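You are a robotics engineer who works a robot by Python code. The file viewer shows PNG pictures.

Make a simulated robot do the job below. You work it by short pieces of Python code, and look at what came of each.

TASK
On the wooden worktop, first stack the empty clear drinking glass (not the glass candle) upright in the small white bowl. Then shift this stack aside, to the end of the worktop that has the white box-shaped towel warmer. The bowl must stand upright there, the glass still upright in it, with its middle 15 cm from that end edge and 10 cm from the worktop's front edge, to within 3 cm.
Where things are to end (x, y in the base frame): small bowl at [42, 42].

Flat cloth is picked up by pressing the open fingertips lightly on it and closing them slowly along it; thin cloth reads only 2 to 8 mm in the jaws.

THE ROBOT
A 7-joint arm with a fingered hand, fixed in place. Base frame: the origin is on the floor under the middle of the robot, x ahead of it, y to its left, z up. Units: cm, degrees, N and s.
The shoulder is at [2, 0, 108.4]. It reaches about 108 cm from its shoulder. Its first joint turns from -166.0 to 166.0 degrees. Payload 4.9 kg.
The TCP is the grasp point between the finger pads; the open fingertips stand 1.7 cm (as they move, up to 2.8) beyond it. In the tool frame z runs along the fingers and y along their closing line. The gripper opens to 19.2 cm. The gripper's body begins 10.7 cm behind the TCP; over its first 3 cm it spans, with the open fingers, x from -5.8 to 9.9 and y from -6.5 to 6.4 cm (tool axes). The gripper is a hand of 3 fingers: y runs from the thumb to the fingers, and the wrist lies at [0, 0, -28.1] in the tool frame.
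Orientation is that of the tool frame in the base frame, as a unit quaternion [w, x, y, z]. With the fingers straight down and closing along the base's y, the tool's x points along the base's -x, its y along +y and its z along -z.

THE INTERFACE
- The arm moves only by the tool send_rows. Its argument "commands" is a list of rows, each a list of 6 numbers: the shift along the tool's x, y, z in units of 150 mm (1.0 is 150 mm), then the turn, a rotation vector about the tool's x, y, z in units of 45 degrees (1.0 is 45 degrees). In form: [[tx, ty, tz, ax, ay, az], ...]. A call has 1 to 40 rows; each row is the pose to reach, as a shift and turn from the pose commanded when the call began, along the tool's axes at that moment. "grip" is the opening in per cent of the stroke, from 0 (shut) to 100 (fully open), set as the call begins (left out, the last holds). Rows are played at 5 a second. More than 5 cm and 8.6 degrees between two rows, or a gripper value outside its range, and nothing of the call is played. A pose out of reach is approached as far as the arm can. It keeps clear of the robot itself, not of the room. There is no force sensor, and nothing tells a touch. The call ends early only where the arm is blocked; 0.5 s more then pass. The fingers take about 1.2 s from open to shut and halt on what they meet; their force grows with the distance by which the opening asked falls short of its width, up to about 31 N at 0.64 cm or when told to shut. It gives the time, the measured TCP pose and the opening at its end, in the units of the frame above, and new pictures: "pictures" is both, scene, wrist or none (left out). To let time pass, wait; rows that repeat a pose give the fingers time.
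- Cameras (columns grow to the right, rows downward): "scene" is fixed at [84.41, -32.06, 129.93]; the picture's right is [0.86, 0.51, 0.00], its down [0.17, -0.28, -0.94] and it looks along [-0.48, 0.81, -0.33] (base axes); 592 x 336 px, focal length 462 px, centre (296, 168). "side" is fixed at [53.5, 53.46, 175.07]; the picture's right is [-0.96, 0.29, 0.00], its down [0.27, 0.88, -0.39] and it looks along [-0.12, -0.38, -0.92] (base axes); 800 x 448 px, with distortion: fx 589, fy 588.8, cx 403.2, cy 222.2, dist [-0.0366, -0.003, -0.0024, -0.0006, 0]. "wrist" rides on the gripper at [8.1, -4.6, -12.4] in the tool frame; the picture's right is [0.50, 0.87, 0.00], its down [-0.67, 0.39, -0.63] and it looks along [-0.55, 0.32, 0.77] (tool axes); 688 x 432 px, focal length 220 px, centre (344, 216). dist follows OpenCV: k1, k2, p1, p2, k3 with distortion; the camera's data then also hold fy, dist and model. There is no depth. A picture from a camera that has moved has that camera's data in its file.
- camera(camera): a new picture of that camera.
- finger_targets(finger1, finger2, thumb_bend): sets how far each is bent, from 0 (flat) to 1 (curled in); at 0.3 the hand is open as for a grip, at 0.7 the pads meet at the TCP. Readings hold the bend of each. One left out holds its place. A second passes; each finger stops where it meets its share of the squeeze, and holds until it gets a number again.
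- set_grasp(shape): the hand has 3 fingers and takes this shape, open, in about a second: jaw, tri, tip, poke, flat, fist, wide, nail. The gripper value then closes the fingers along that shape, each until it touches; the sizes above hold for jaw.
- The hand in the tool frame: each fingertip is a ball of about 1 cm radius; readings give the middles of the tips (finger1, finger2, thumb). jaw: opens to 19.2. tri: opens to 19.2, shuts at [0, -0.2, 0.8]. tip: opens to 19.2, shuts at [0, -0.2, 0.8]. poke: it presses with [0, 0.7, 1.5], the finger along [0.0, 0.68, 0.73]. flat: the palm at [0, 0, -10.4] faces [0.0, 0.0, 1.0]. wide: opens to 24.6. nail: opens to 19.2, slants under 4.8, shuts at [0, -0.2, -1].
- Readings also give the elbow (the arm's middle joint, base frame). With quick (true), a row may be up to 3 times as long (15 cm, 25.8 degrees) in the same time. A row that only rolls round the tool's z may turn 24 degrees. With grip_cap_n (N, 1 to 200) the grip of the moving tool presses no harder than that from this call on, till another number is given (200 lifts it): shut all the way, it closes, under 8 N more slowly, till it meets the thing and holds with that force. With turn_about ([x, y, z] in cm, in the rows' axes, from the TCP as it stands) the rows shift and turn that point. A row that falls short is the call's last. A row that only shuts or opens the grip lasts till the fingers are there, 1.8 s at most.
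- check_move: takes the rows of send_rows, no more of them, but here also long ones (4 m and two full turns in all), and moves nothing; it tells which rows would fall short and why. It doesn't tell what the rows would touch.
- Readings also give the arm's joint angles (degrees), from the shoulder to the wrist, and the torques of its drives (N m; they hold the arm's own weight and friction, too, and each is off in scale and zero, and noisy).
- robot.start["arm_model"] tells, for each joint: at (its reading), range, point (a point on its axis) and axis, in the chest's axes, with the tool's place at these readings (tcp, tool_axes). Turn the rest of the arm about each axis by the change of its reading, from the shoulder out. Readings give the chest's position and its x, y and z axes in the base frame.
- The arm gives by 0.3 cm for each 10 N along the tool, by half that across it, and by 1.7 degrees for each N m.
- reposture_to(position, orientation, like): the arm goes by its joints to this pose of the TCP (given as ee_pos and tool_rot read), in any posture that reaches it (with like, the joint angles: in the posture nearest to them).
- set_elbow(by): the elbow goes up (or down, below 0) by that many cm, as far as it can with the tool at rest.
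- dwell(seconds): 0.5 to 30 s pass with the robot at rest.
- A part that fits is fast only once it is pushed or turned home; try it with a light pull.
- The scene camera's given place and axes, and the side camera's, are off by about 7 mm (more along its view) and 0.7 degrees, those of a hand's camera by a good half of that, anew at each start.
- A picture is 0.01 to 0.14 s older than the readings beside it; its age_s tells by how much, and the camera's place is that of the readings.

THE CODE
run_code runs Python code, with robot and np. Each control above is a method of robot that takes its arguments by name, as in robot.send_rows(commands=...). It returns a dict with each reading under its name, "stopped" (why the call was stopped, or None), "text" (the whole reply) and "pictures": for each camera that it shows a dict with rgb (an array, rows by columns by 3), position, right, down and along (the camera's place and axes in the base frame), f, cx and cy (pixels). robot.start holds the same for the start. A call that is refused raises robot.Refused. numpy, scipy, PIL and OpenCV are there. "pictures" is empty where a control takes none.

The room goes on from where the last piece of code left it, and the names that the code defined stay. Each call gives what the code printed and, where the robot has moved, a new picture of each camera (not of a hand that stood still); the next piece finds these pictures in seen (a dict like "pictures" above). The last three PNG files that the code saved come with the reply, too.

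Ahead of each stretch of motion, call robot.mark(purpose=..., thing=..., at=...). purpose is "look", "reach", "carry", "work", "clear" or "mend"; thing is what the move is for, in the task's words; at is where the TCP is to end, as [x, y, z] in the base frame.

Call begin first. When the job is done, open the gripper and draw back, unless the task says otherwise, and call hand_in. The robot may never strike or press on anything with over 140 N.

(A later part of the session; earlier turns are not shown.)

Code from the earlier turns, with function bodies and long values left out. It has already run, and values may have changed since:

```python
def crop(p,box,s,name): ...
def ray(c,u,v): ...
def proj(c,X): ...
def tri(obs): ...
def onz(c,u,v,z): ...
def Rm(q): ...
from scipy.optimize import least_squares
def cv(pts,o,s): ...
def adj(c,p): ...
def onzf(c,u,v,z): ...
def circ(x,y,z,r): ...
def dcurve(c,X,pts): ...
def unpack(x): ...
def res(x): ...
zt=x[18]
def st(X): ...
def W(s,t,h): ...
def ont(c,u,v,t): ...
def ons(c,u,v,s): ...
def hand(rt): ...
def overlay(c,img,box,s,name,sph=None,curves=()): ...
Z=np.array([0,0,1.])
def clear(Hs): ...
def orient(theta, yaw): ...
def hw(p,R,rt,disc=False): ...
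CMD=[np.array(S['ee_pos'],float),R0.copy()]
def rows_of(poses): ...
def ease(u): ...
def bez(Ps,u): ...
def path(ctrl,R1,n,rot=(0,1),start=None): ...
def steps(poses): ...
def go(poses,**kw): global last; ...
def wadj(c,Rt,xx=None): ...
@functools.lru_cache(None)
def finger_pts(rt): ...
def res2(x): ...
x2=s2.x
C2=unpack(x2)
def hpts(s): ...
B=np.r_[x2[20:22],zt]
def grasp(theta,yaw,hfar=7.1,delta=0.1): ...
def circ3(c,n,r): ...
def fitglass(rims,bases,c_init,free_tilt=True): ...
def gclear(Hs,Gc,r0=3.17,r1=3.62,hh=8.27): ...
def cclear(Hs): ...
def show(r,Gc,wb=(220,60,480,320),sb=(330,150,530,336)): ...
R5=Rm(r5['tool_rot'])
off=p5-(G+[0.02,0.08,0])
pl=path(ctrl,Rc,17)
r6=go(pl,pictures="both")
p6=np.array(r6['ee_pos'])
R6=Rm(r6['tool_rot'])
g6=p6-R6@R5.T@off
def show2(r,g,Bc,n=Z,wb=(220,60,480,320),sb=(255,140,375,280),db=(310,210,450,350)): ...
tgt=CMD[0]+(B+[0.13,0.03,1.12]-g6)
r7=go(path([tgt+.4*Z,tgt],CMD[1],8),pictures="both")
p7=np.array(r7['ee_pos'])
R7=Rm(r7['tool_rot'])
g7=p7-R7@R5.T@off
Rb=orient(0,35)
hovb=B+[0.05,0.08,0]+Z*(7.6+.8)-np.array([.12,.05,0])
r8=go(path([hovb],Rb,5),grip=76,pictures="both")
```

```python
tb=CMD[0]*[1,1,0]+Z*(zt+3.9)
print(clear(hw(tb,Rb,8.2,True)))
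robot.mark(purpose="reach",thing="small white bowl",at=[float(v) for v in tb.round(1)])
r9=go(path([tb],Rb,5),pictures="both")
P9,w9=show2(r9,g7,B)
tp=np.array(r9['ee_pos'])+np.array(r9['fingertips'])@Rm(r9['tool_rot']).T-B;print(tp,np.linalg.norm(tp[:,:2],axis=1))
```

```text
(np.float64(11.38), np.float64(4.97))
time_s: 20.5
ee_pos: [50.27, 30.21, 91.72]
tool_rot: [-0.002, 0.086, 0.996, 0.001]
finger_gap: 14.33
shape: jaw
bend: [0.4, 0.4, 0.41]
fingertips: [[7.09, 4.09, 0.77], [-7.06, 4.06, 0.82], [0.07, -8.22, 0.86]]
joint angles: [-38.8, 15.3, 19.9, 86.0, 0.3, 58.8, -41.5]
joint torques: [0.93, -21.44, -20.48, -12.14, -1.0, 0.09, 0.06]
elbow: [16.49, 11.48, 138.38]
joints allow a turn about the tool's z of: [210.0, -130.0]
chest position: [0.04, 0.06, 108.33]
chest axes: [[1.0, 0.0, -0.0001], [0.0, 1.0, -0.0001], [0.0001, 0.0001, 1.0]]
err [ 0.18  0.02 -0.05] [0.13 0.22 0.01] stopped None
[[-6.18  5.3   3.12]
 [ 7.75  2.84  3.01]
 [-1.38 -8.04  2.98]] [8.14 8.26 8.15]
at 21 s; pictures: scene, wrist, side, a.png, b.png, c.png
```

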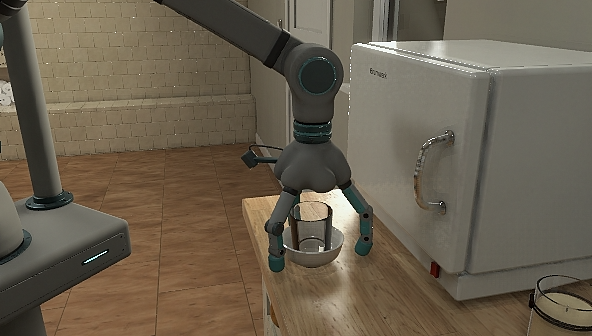

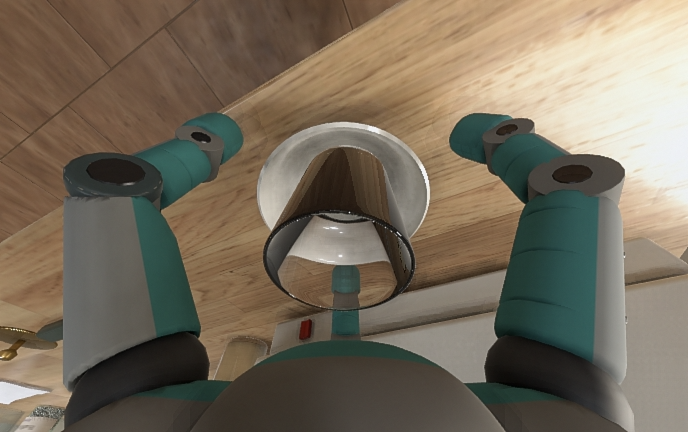

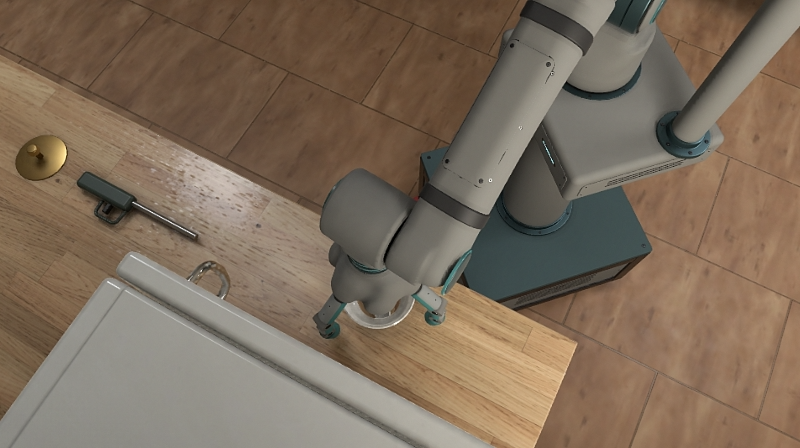

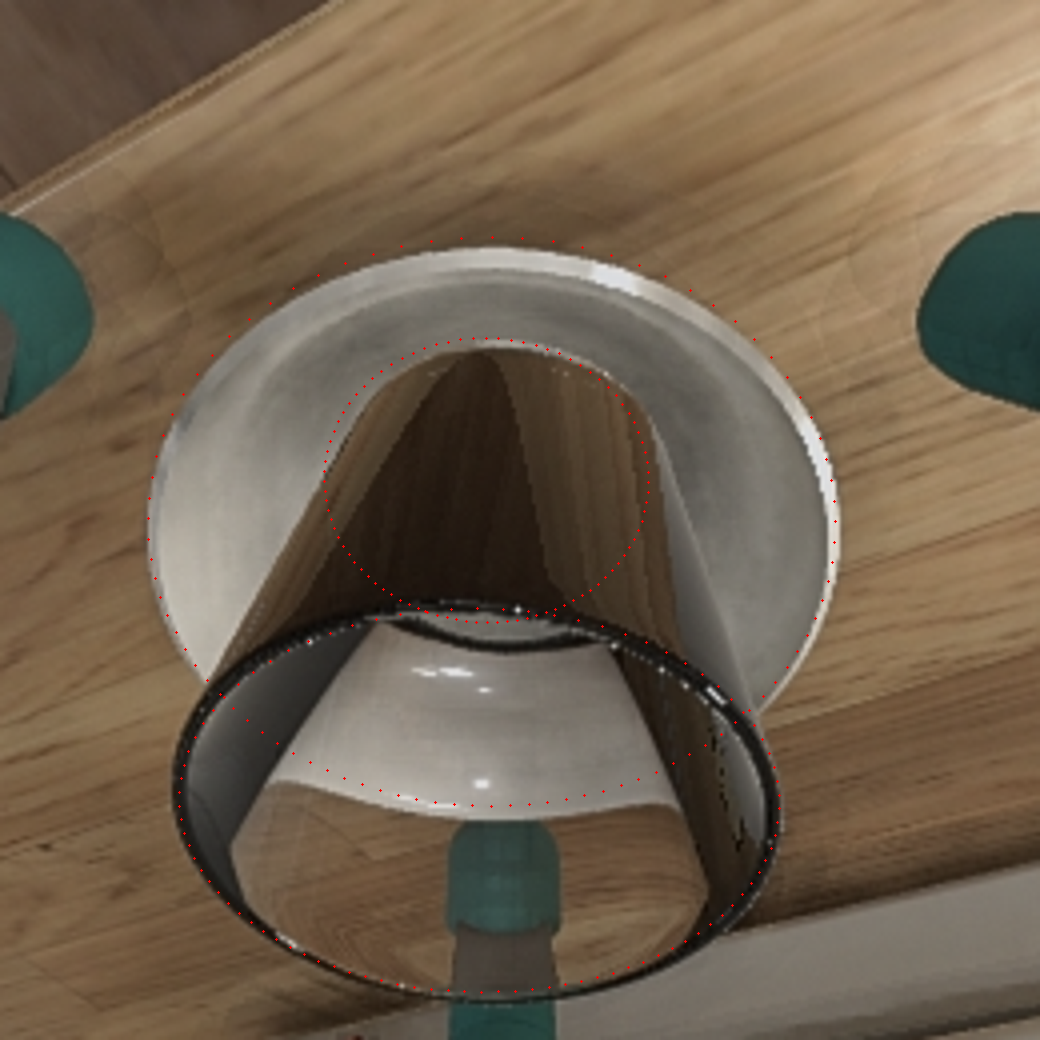

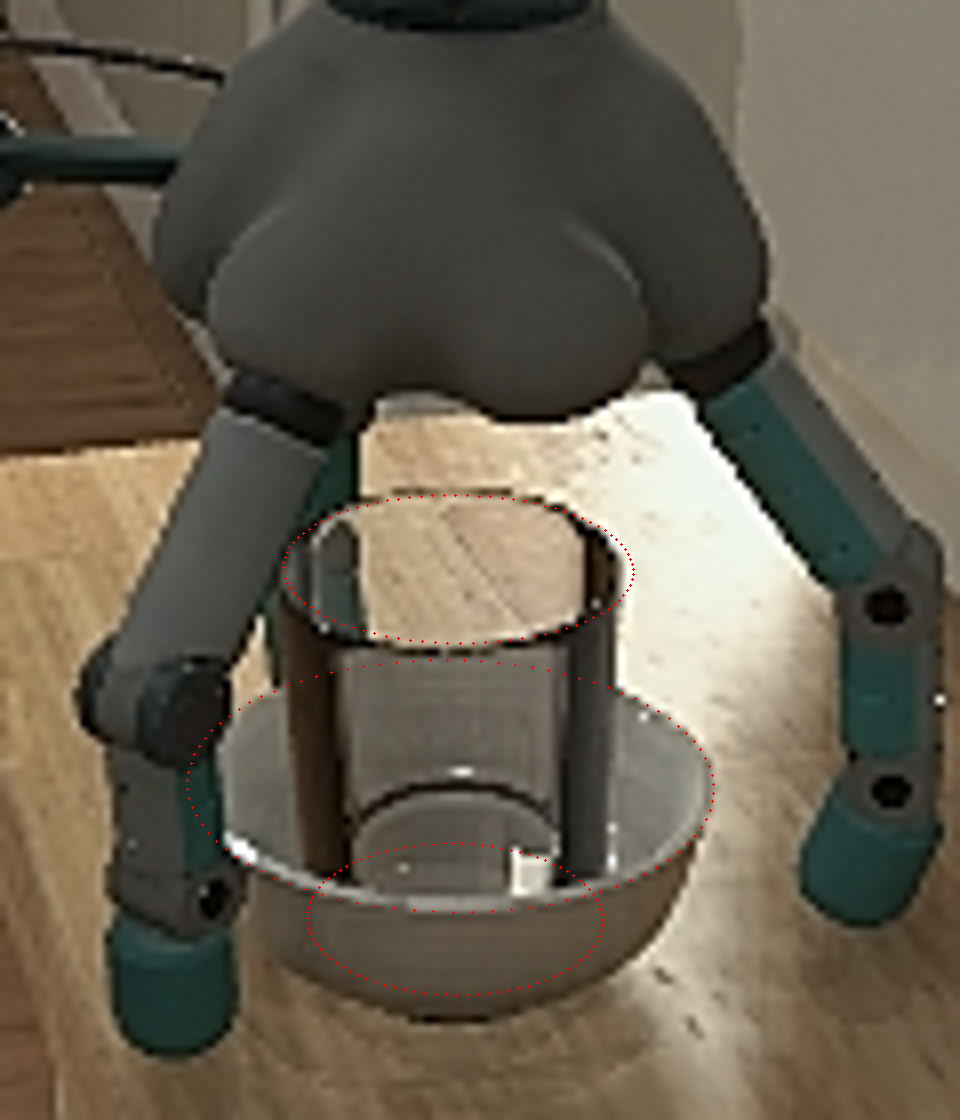

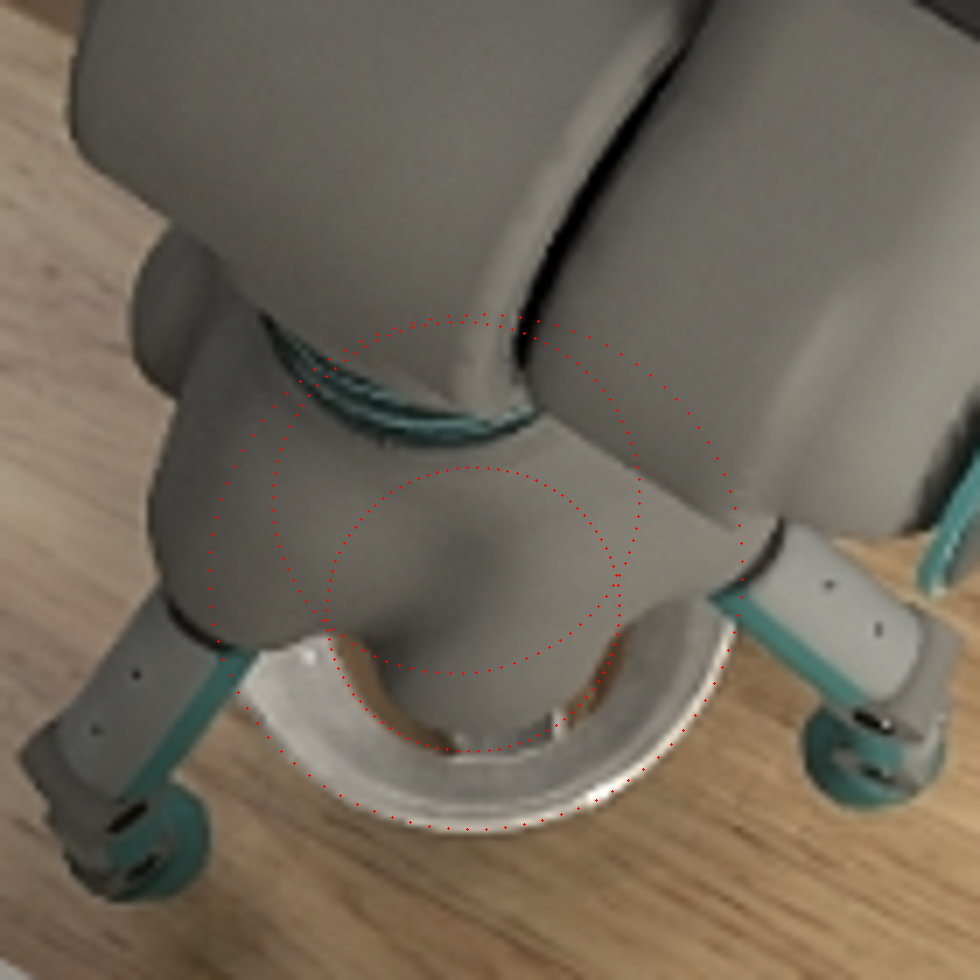

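```python
r10=go([tuple(CMD)],grip=0,grip_cap_n=14,pictures="both")
P10,w10=show2(r10,g7,B)
tp=np.array(r10['ee_pos'])+np.array(r10['fingertips'])@Rm(r10['tool_rot']).T-B;print(tp,np.linalg.norm(tp[:,:2],axis=1))
```

```text
time_s: 23.8
ee_pos: [50.26, 30.19, 91.69]
tool_rot: [-0.002, 0.086, 0.996, 0.001]
finger_gap: 9.55
shape: jaw
bend: [0.51, 0.51, 0.49]
fingertips: [[4.83, 2.9, 0.68], [-4.8, 2.89, 0.72], [0.02, -5.78, 0.66]]
joint angles: [-38.8, 15.3, 19.9, 86.0, 0.3, 58.7, -41.5]
joint torques: [0.74, -23.25, -22.6, -13.33, -1.21, 0.27, 0.1]
elbow: [16.5, 11.77, 138.84]
joints allow a turn about the tool's z of: [210.0, -130.0]
chest position: [0.04, 0.06, 108.33]
chest axes: [[1.0, 0.0, -0.0001], [0.0, 1.0, -0.0001], [0.0001, 0.0001, 1.0]]
err [ 0.17 -0.   -0.08] [0.13 0.22 0.01] stopped None
[[-4.17  3.72  3.17]
 [ 5.32  2.05  3.09]
 [-0.92 -5.66  3.15]] [5.58 5.7  5.73]
at 24 s; pictures: scene, wrist, side, a.png, b.png, c.png
```

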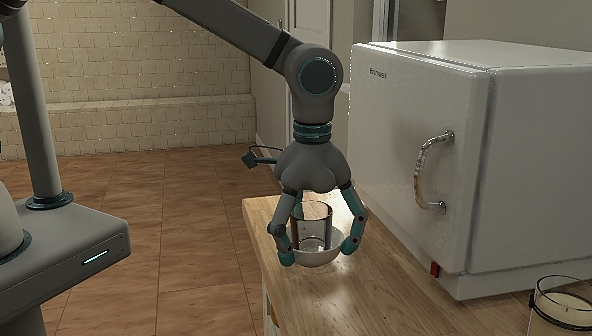

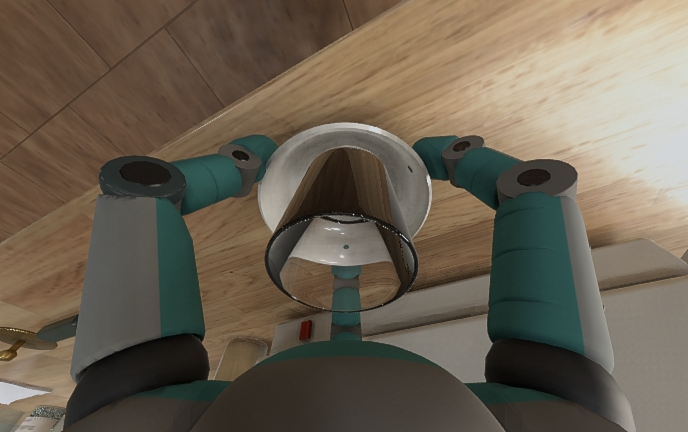

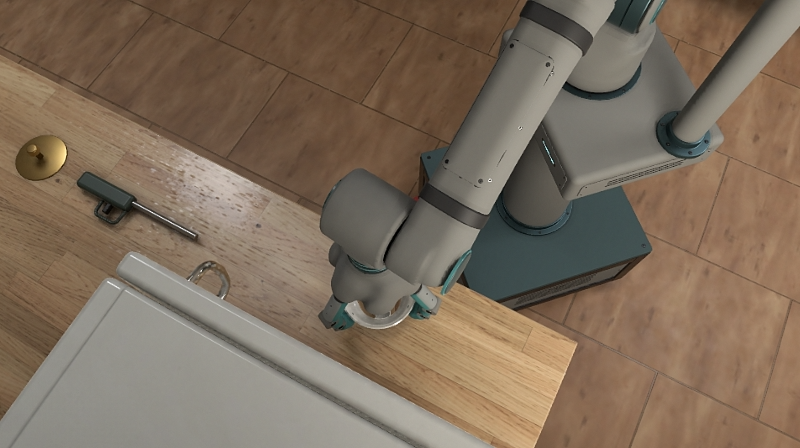

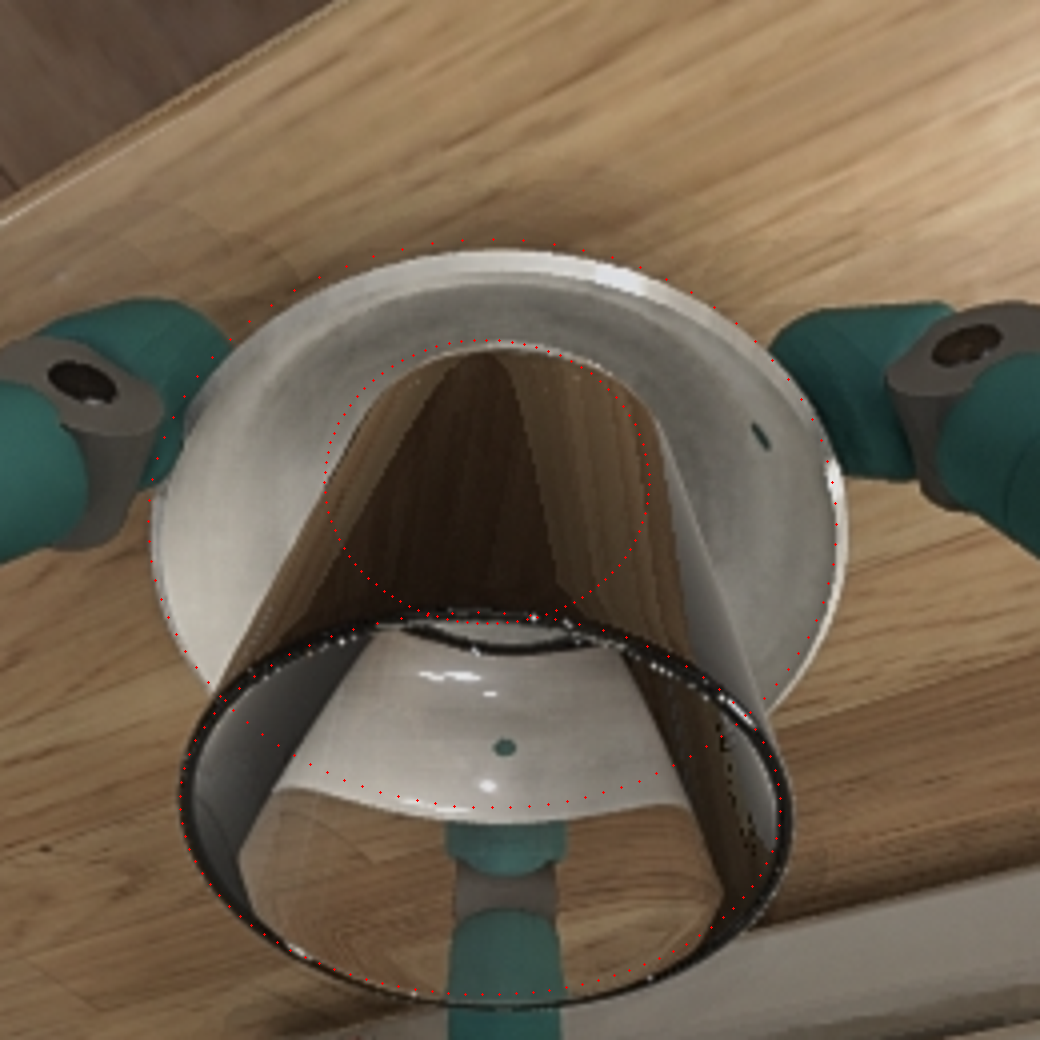

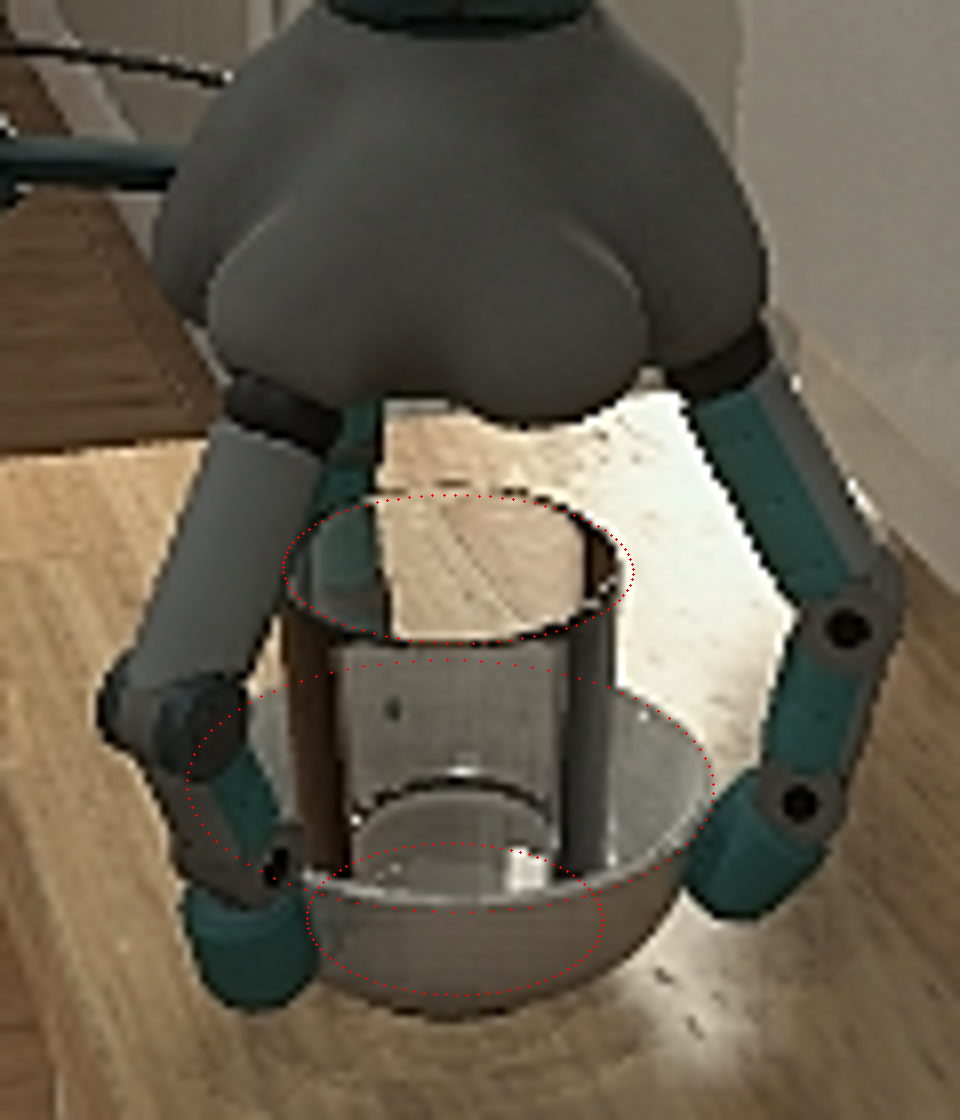

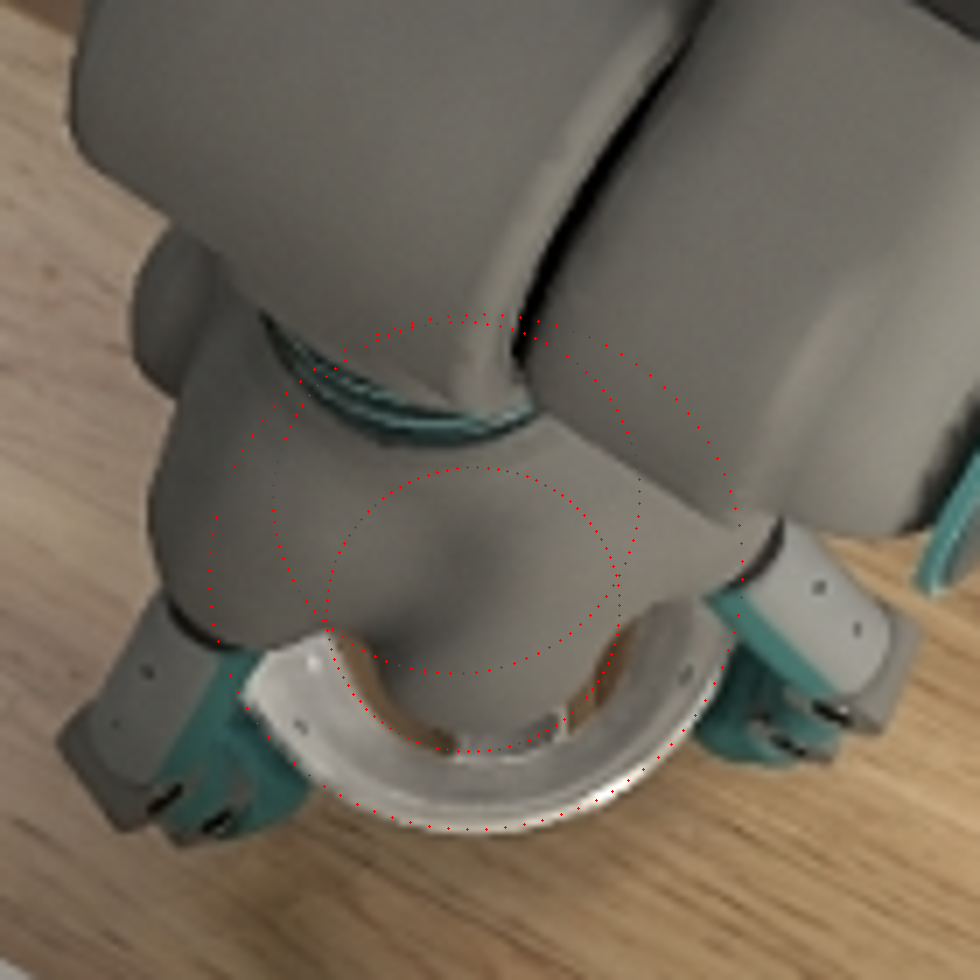

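```python
T=np.array([41.65,41.9,zt]);print(st(T))
pc,Rc=CMD
pe=pc+(T-B-[.1,.08,0])-.06*Z
pl=path([pc+3.2*Z,(pc+pe)/2+2.6*Z,pe+3.2*Z,pe+.5*Z,pe],Rc,19);print(steps(pl),clear(hw(pe,Rc,8.2,True)))
ck=robot.check_move(commands=rows_of(pl))['text'];print(ck)
assert 'every row is in reach' in ck
robot.mark(purpose="carry",thing="small white bowl with the glass in it",at=[float(v) for v in pe.round(1)])
r11=go(pl,pictures="both")
g11=T+[.05,-.1,1.25]
P11,w11=show2(r11,g11,T,sb=(240,130,360,260),db=(385,255,525,395))
```

```text
[15.06 10.24  0.  ]
(np.float64(1.9261099718462753), np.float64(8.72188047230287e-63)) (np.float64(23.85), np.float64(2.79))
every row is in reach
fingertips at the last pose, as now bent (base frame): [[37.4, 45.5, 91.0], [46.9, 44.0, 91.0], [40.6, 36.2, 91.0]]
time_s: 28.6
ee_pos: [41.62, 42.09, 91.75]
tool_rot: [-0.002, 0.086, 0.996, 0.001]
finger_gap: 9.56
shape: jaw
bend: [0.51, 0.51, 0.49]
fingertips: [[4.67, 2.79, 0.73], [-4.9, 2.69, 0.72], [0.02, -5.78, 0.66]]
joint angles: [-53.3, 16.6, 19.8, 84.3, 0.3, 59.2, -27.0]
joint torques: [0.67, -23.71, -22.46, -13.34, -1.19, 0.13, 0.04]
elbow: [13.54, 15.25, 137.83]
joints allow a turn about the tool's z of: [200.0, -140.0]
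chest position: [0.04, 0.06, 108.33]
chest axes: [[1.0, 0.0, -0.0001], [0.0, 1.0, -0.0001], [0.0001, 0.0001, 1.0]]
err [0.14 0.24 0.04] [0.13 0.22 0.01] stopped None
at 29 s; pictures: scene, wrist, side, a.png, b.png, c.png
```

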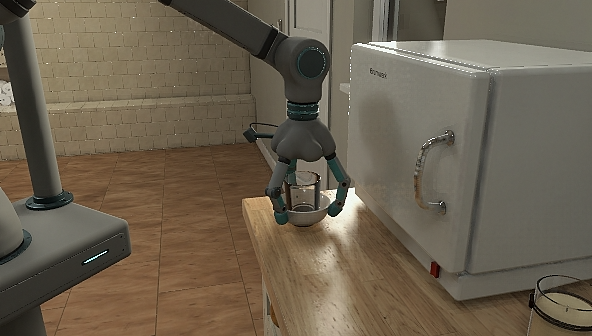

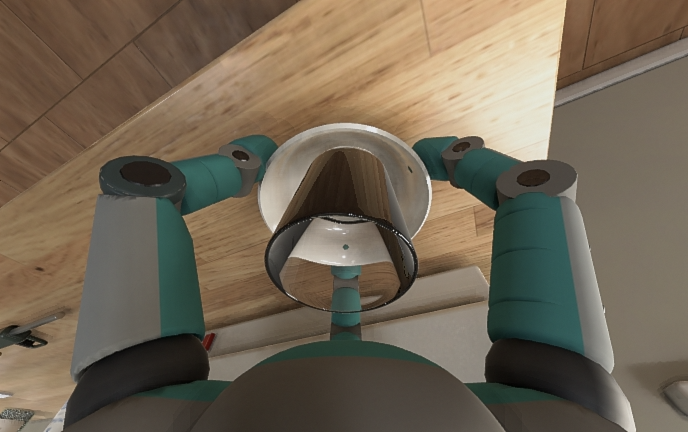

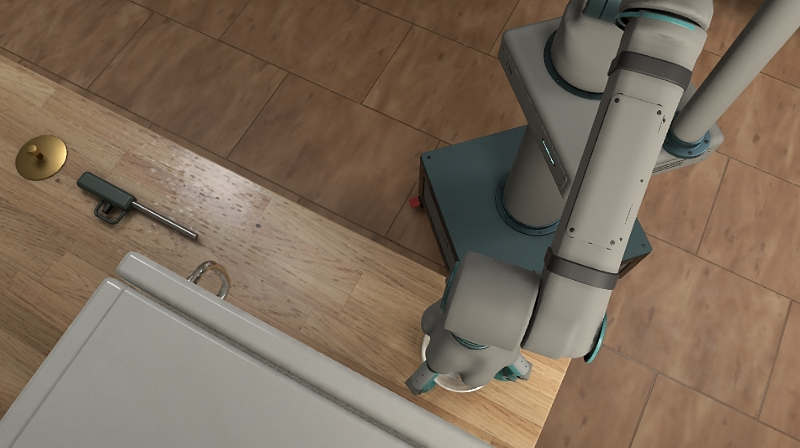

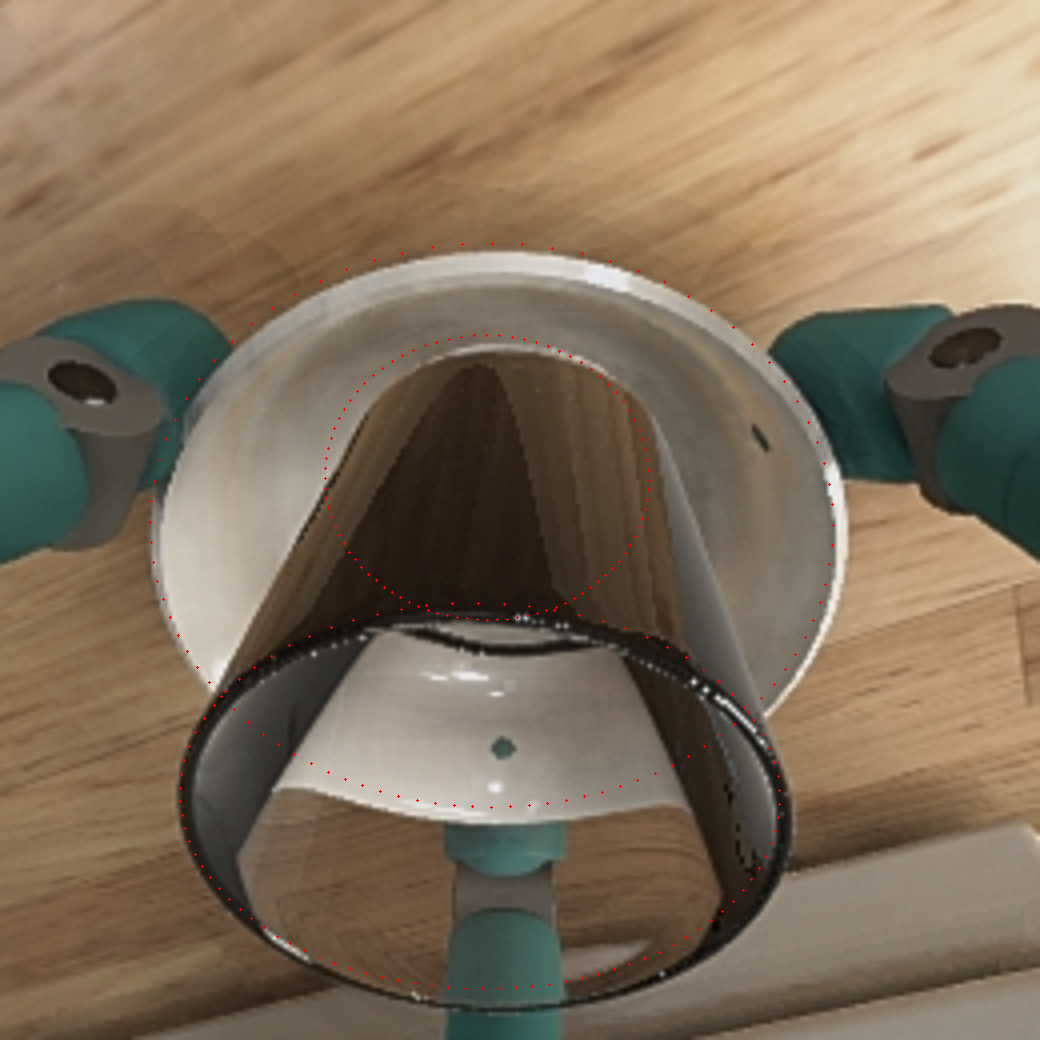

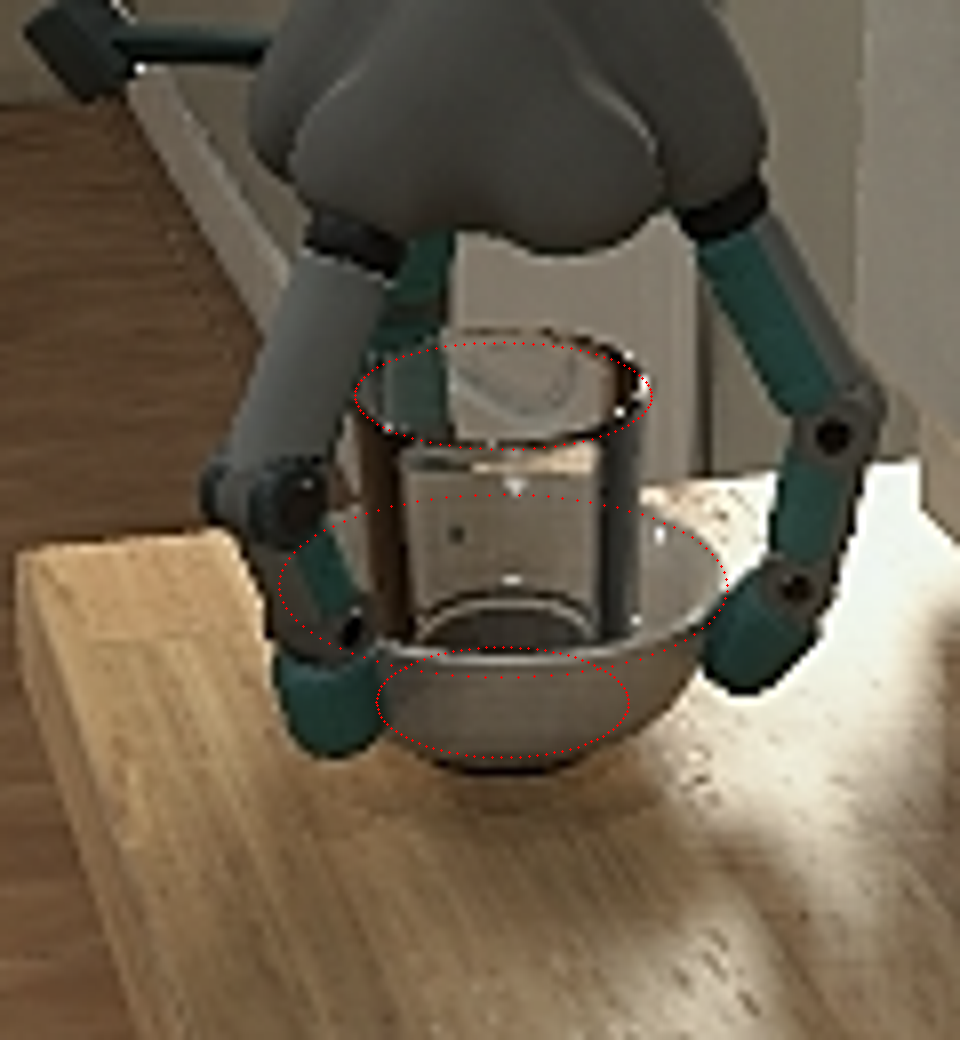

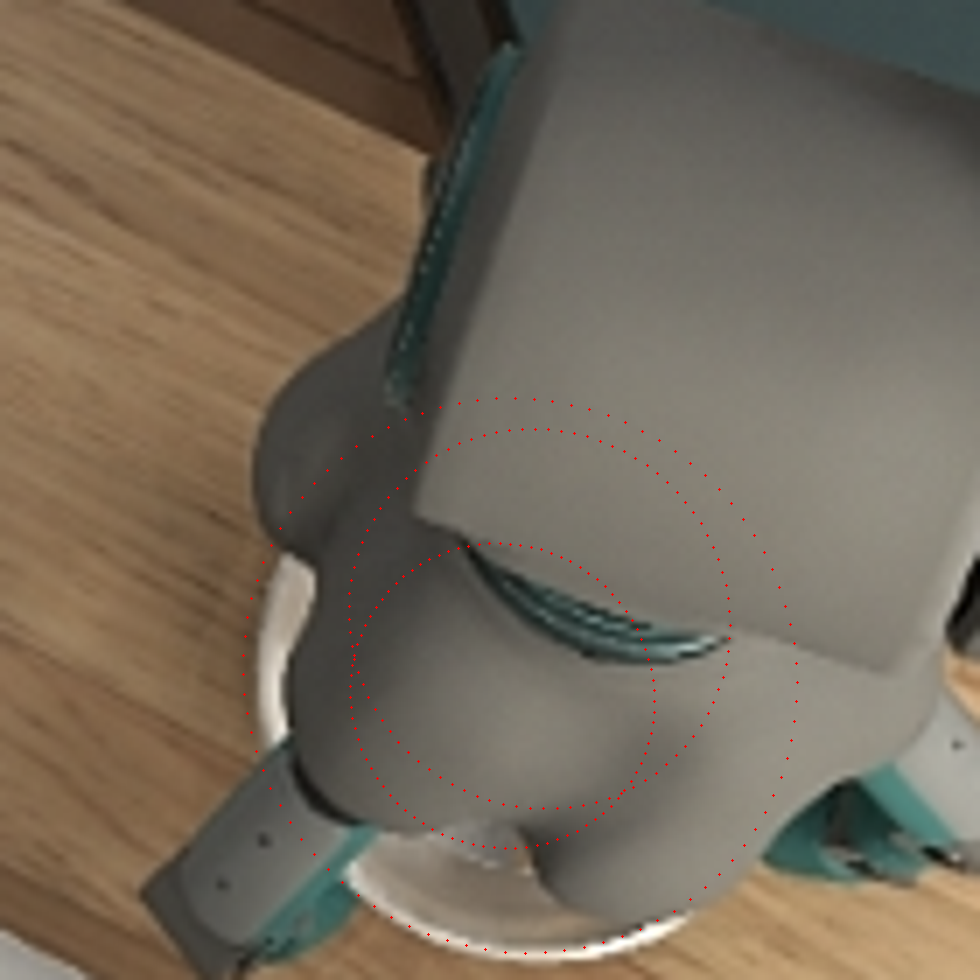

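```python
r12=go(path([CMD[0]-.27*Z],CMD[1],2),pictures="both")
```

```text
time_s: 29.2
ee_pos: [41.68, 42.09, 91.46]
tool_rot: [0.0, 0.086, 0.996, 0.002]
finger_gap: 9.53
shape: jaw
bend: [0.51, 0.51, 0.49]
fingertips: [[4.67, 2.79, 0.73], [-4.77, 2.93, 0.7], [0.02, -5.78, 0.66]]
joint angles: [-53.3, 16.5, 19.9, 84.5, 0.3, 58.9, -27.0]
joint torques: [0.24, -21.23, -20.01, -11.41, -0.86, 0.03, 0.07]
elbow: [13.54, 15.25, 137.83]
joints allow a turn about the tool's z of: [200.0, -140.0]
chest position: [0.03, 0.06, 108.33]
chest axes: [[1.0, 0.0, 0.0], [0.0, 1.0, -0.0001], [0.0, 0.0001, 1.0]]
err [0.2  0.24 0.02] [ 0.23 -0.02  0.01] stopped None
at 29 s; pictures: scene, wrist, side
```

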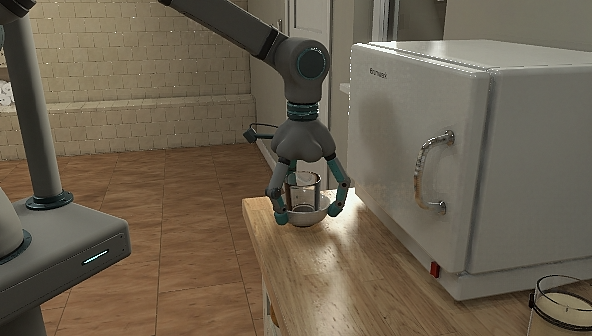

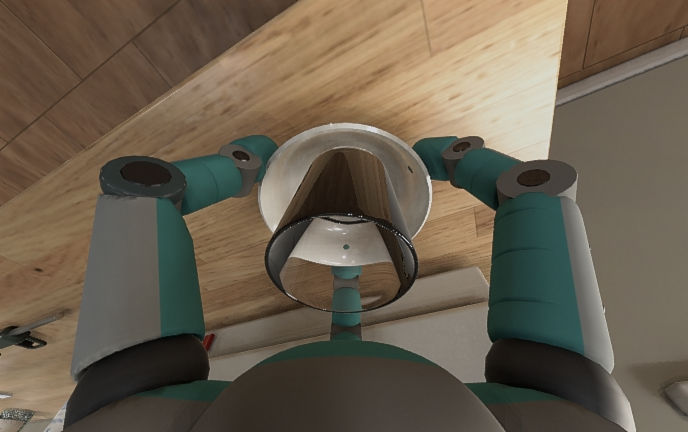

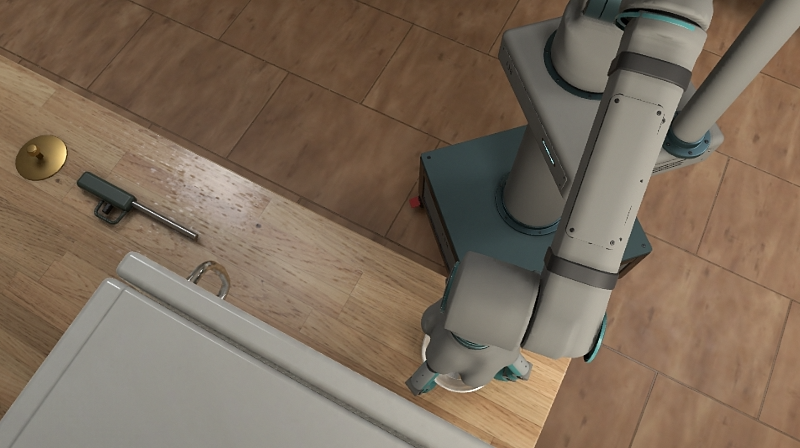

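```python
pc,Rc=CMD
pf=W(20,-1,21)
pl=path([pc+9*Z,pc+15*Z,pf],Rc,12);print(steps(pl))
for p,R in pl:
    Hs=hw(p,R,8.3,True);print(st(p),np.array(clear(Hs)),gclear(Hs,g11),gclear(Hs,T,4.2,5.6,4.5))
ck=robot.check_move(commands=rows_of(pl))['text'];assert 'every row is in reach' in ck
robot.mark(purpose="clear",thing="small white bowl with the glass in it",at=[float(v) for v in pf.round(1)])
go([tuple(CMD)],grip=77)
r13=go(pl,pictures="both")
P13,w13=show2(r13,g11,T,wb=(300,60,560,320),sb=(250,150,350,250),db=(395,300,515,420))
```

```text
(np.float64(2.6513084321226477), np.float64(8.772638692128498e-63))
[14.98 10.08  4.1 ] [23.84  2.78] 3.37 1.7
[14.98 10.08  5.52] [23.79  2.78] 3.74 1.53
[14.99 10.04  7.57] [23.75  2.82] 3.61 2.29
[15.06  9.89  9.96] [23.74  2.97] 3.37 4.05
[15.24  9.49 12.42] [23.55  3.37] 3.55 6.19
[15.6   8.7  14.75] [23.21  4.16] 4.57 8.3
[16.2   7.39 16.77] [22.73  5.47] 5.88 10.2
[17.02  5.58 18.4 ] [22.26  7.28] 7.19 11.78
[17.99  3.43 19.6 ] [21.93  9.43] 8.4 12.99
[18.96  1.28 20.4 ] [21.82 11.57] 9.49 13.9
[19.71 -0.36 20.85] [21.81 13.22] 10.36 14.54
[20. -1. 21.] [21.85 13.86] 10.71 14.79
time_s: 34.4
ee_pos: [41.6, 41.98, 91.51]
tool_rot: [-0.001, 0.086, 0.996, 0.001]
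finger_gap: 14.24
shape: jaw
bend: [0.39, 0.39, 0.41]
fingertips: [[7.22, 4.2, 0.79], [-7.21, 4.25, 0.65], [-0.02, -8.43, 0.65]]
joint angles: [-53.3, 16.7, 19.9, 84.4, 0.3, 58.9, -27.0]
joint torques: [0.83, -21.82, -20.88, -11.83, -1.02, 0.15, 0.09]
elbow: [13.17, 15.59, 138.12]
joints allow a turn about the tool's z of: [200.0, -140.0]
chest position: [0.03, 0.06, 108.33]
chest axes: [[1.0, 0.0, 0.0], [0.0, 1.0, -0.0001], [0.0, 0.0001, 1.0]]
err [0.12 0.13 0.07] [0.12 0.1  0.01] stopped None
time_s: 37.3
ee_pos: [37.29, 30.66, 108.95]
tool_rot: [0.0, 0.086, 0.996, 0.002]
finger_gap: 14.24
shape: jaw
bend: [0.39, 0.39, 0.41]
fingertips: [[7.22, 4.2, 0.79], [-7.21, 4.25, 0.65], [-0.02, -8.43, 0.65]]
joint angles: [-49.1, -6.4, 14.5, 96.3, 0.3, 75.4, -31.1]
joint torques: [-0.08, -13.64, -17.98, -13.46, -1.16, 0.23, 0.12]
elbow: [5.04, 3.42, 143.81]
joints allow a turn about the tool's z of: [200.0, -140.0]
chest position: [0.03, 0.06, 108.33]
chest axes: [[1.0, 0.0, 0.0], [0.0, 1.0, -0.0001], [0.0, 0.0001, 1.0]]
err [0.07 0.21 0.08] [ 0.23 -0.02  0.01] stopped None
at 37 s; pictures: scene, wrist, side, a.png, b.png, c.png
```

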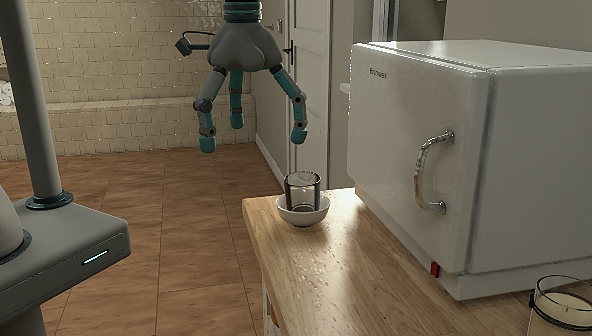

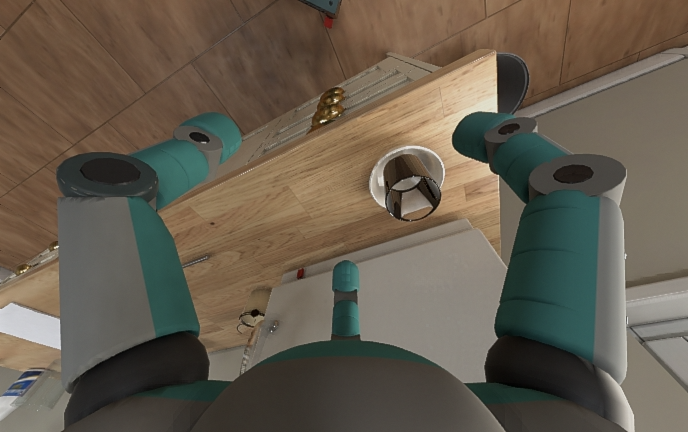

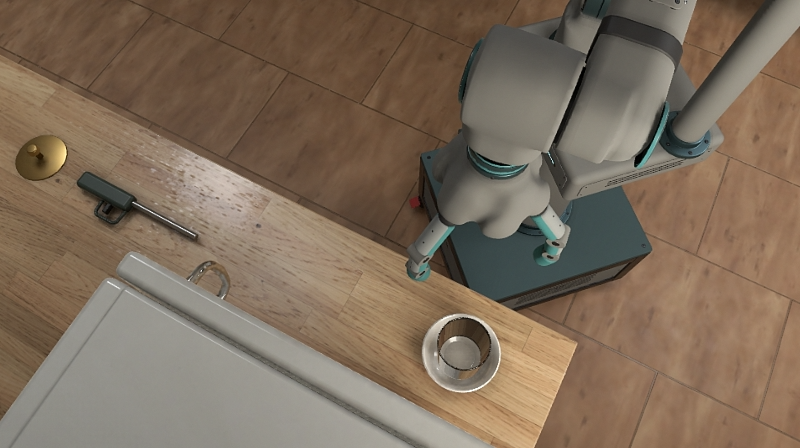

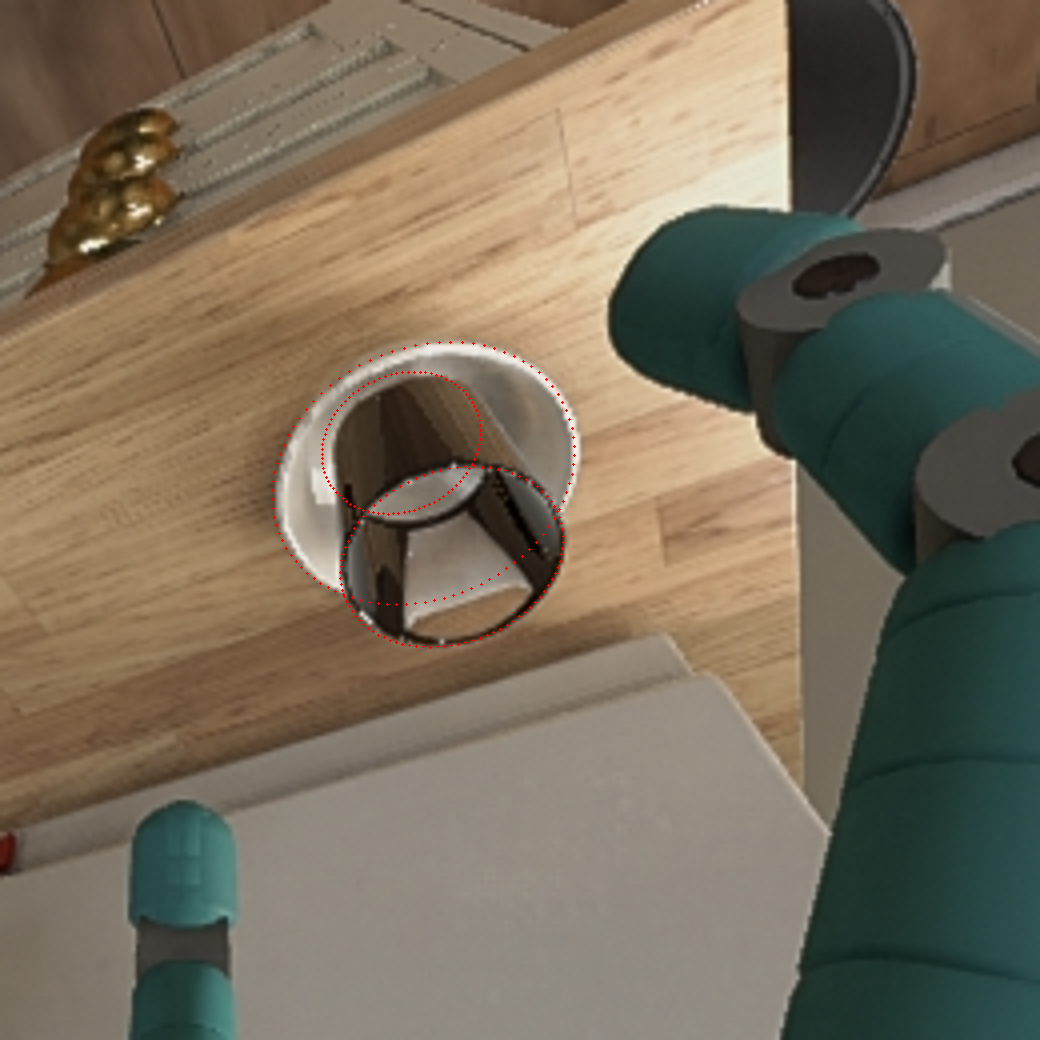

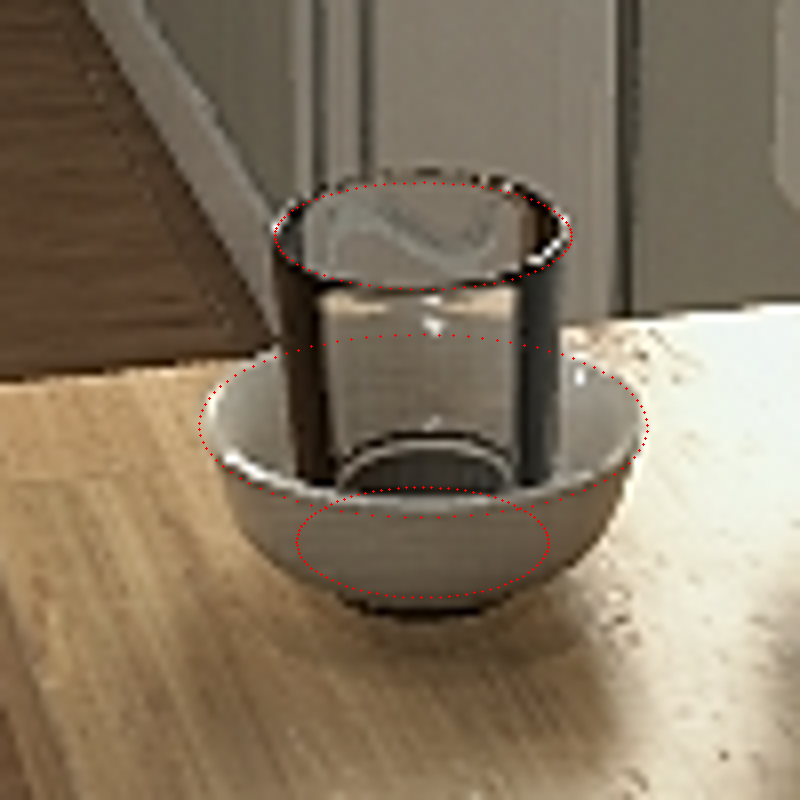

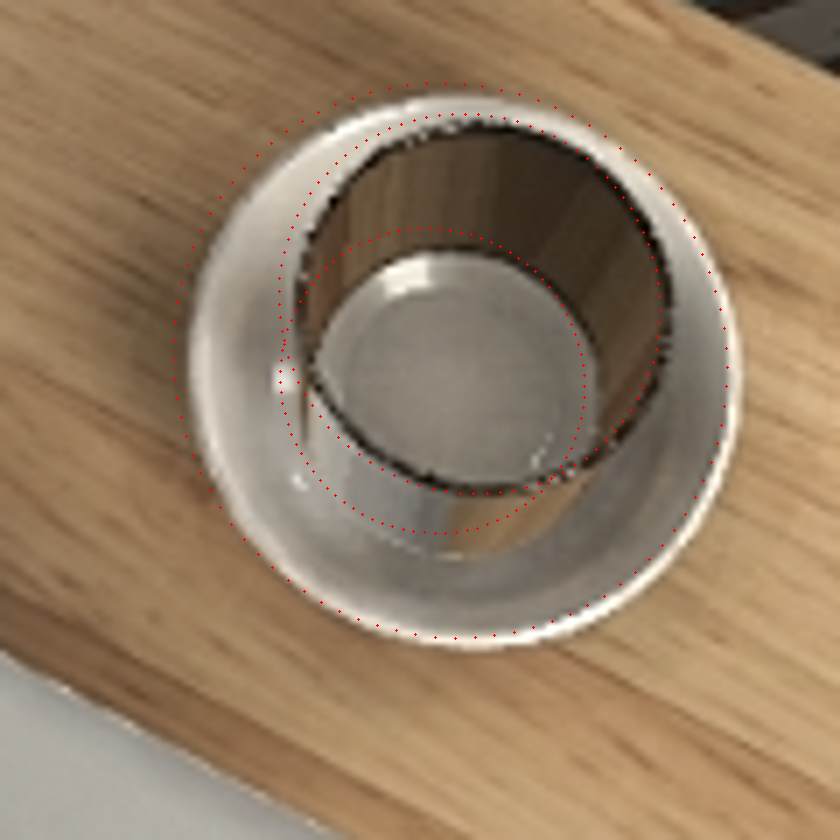

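```python
bs=[(C2['sd'],cv([(187,365),(744,372),(462,94),(470,651)],(395,300),7)),(C2['sc'],cv([(203,425),(645,425),(425,505)],(250,150),8)),(w13,cv([(274,505),(580,450),(450,342),(325,582)],(300,60),4))]
f=lambda v:sum([dcurve(c,circ(v[0],v[1],v[2],5.57),p) for c,p in bs],[])
v=least_squares(f,T+4.49*Z).x
e2=np.array([np.cos(x2[19]),np.sin(x2[19])]);d=v[:2]-x2[31:33]
print('bowl',v,'from end',d@e2,'from front',d@[-e2[1],e2[0]],'rim height',v[2]-zt)
rims=[(C2['sd'],cv([(295,305),(673,310),(485,120),(485,497)],(395,300),7)),(C2['sc'],cv([(272,235),(572,232),(425,174),(425,293)],(250,150),8)),(w13,cv([(341,575),(564,540),(475,463),(430,644)],(300,60),4))]
bases=[(C2['sd'],cv([(460,558),(350,515),(560,515)],(395,300),7)),(w13,cv([(420,376),(333,450)],(300,60),4))]
g,r=fitglass(rims,bases,g11);print('glass',g[:3],'h',g[2]-zt,'tilt',np.degrees(np.hypot(*g[3:])),np.abs(r).max())
```

```text
bowl [41.52 42.12 92.46] from end 14.924453789705302 from front 10.287545795852 rim height 4.5923570767882325
glass [41.58 42.35 89.11] h 1.2394545277140452 tilt 3.3066439894495416 1.3853331416735521
at 37 s; pictures: none, as the robot has not moved
```

Request:
hand_in()

```text
Handed in.
```

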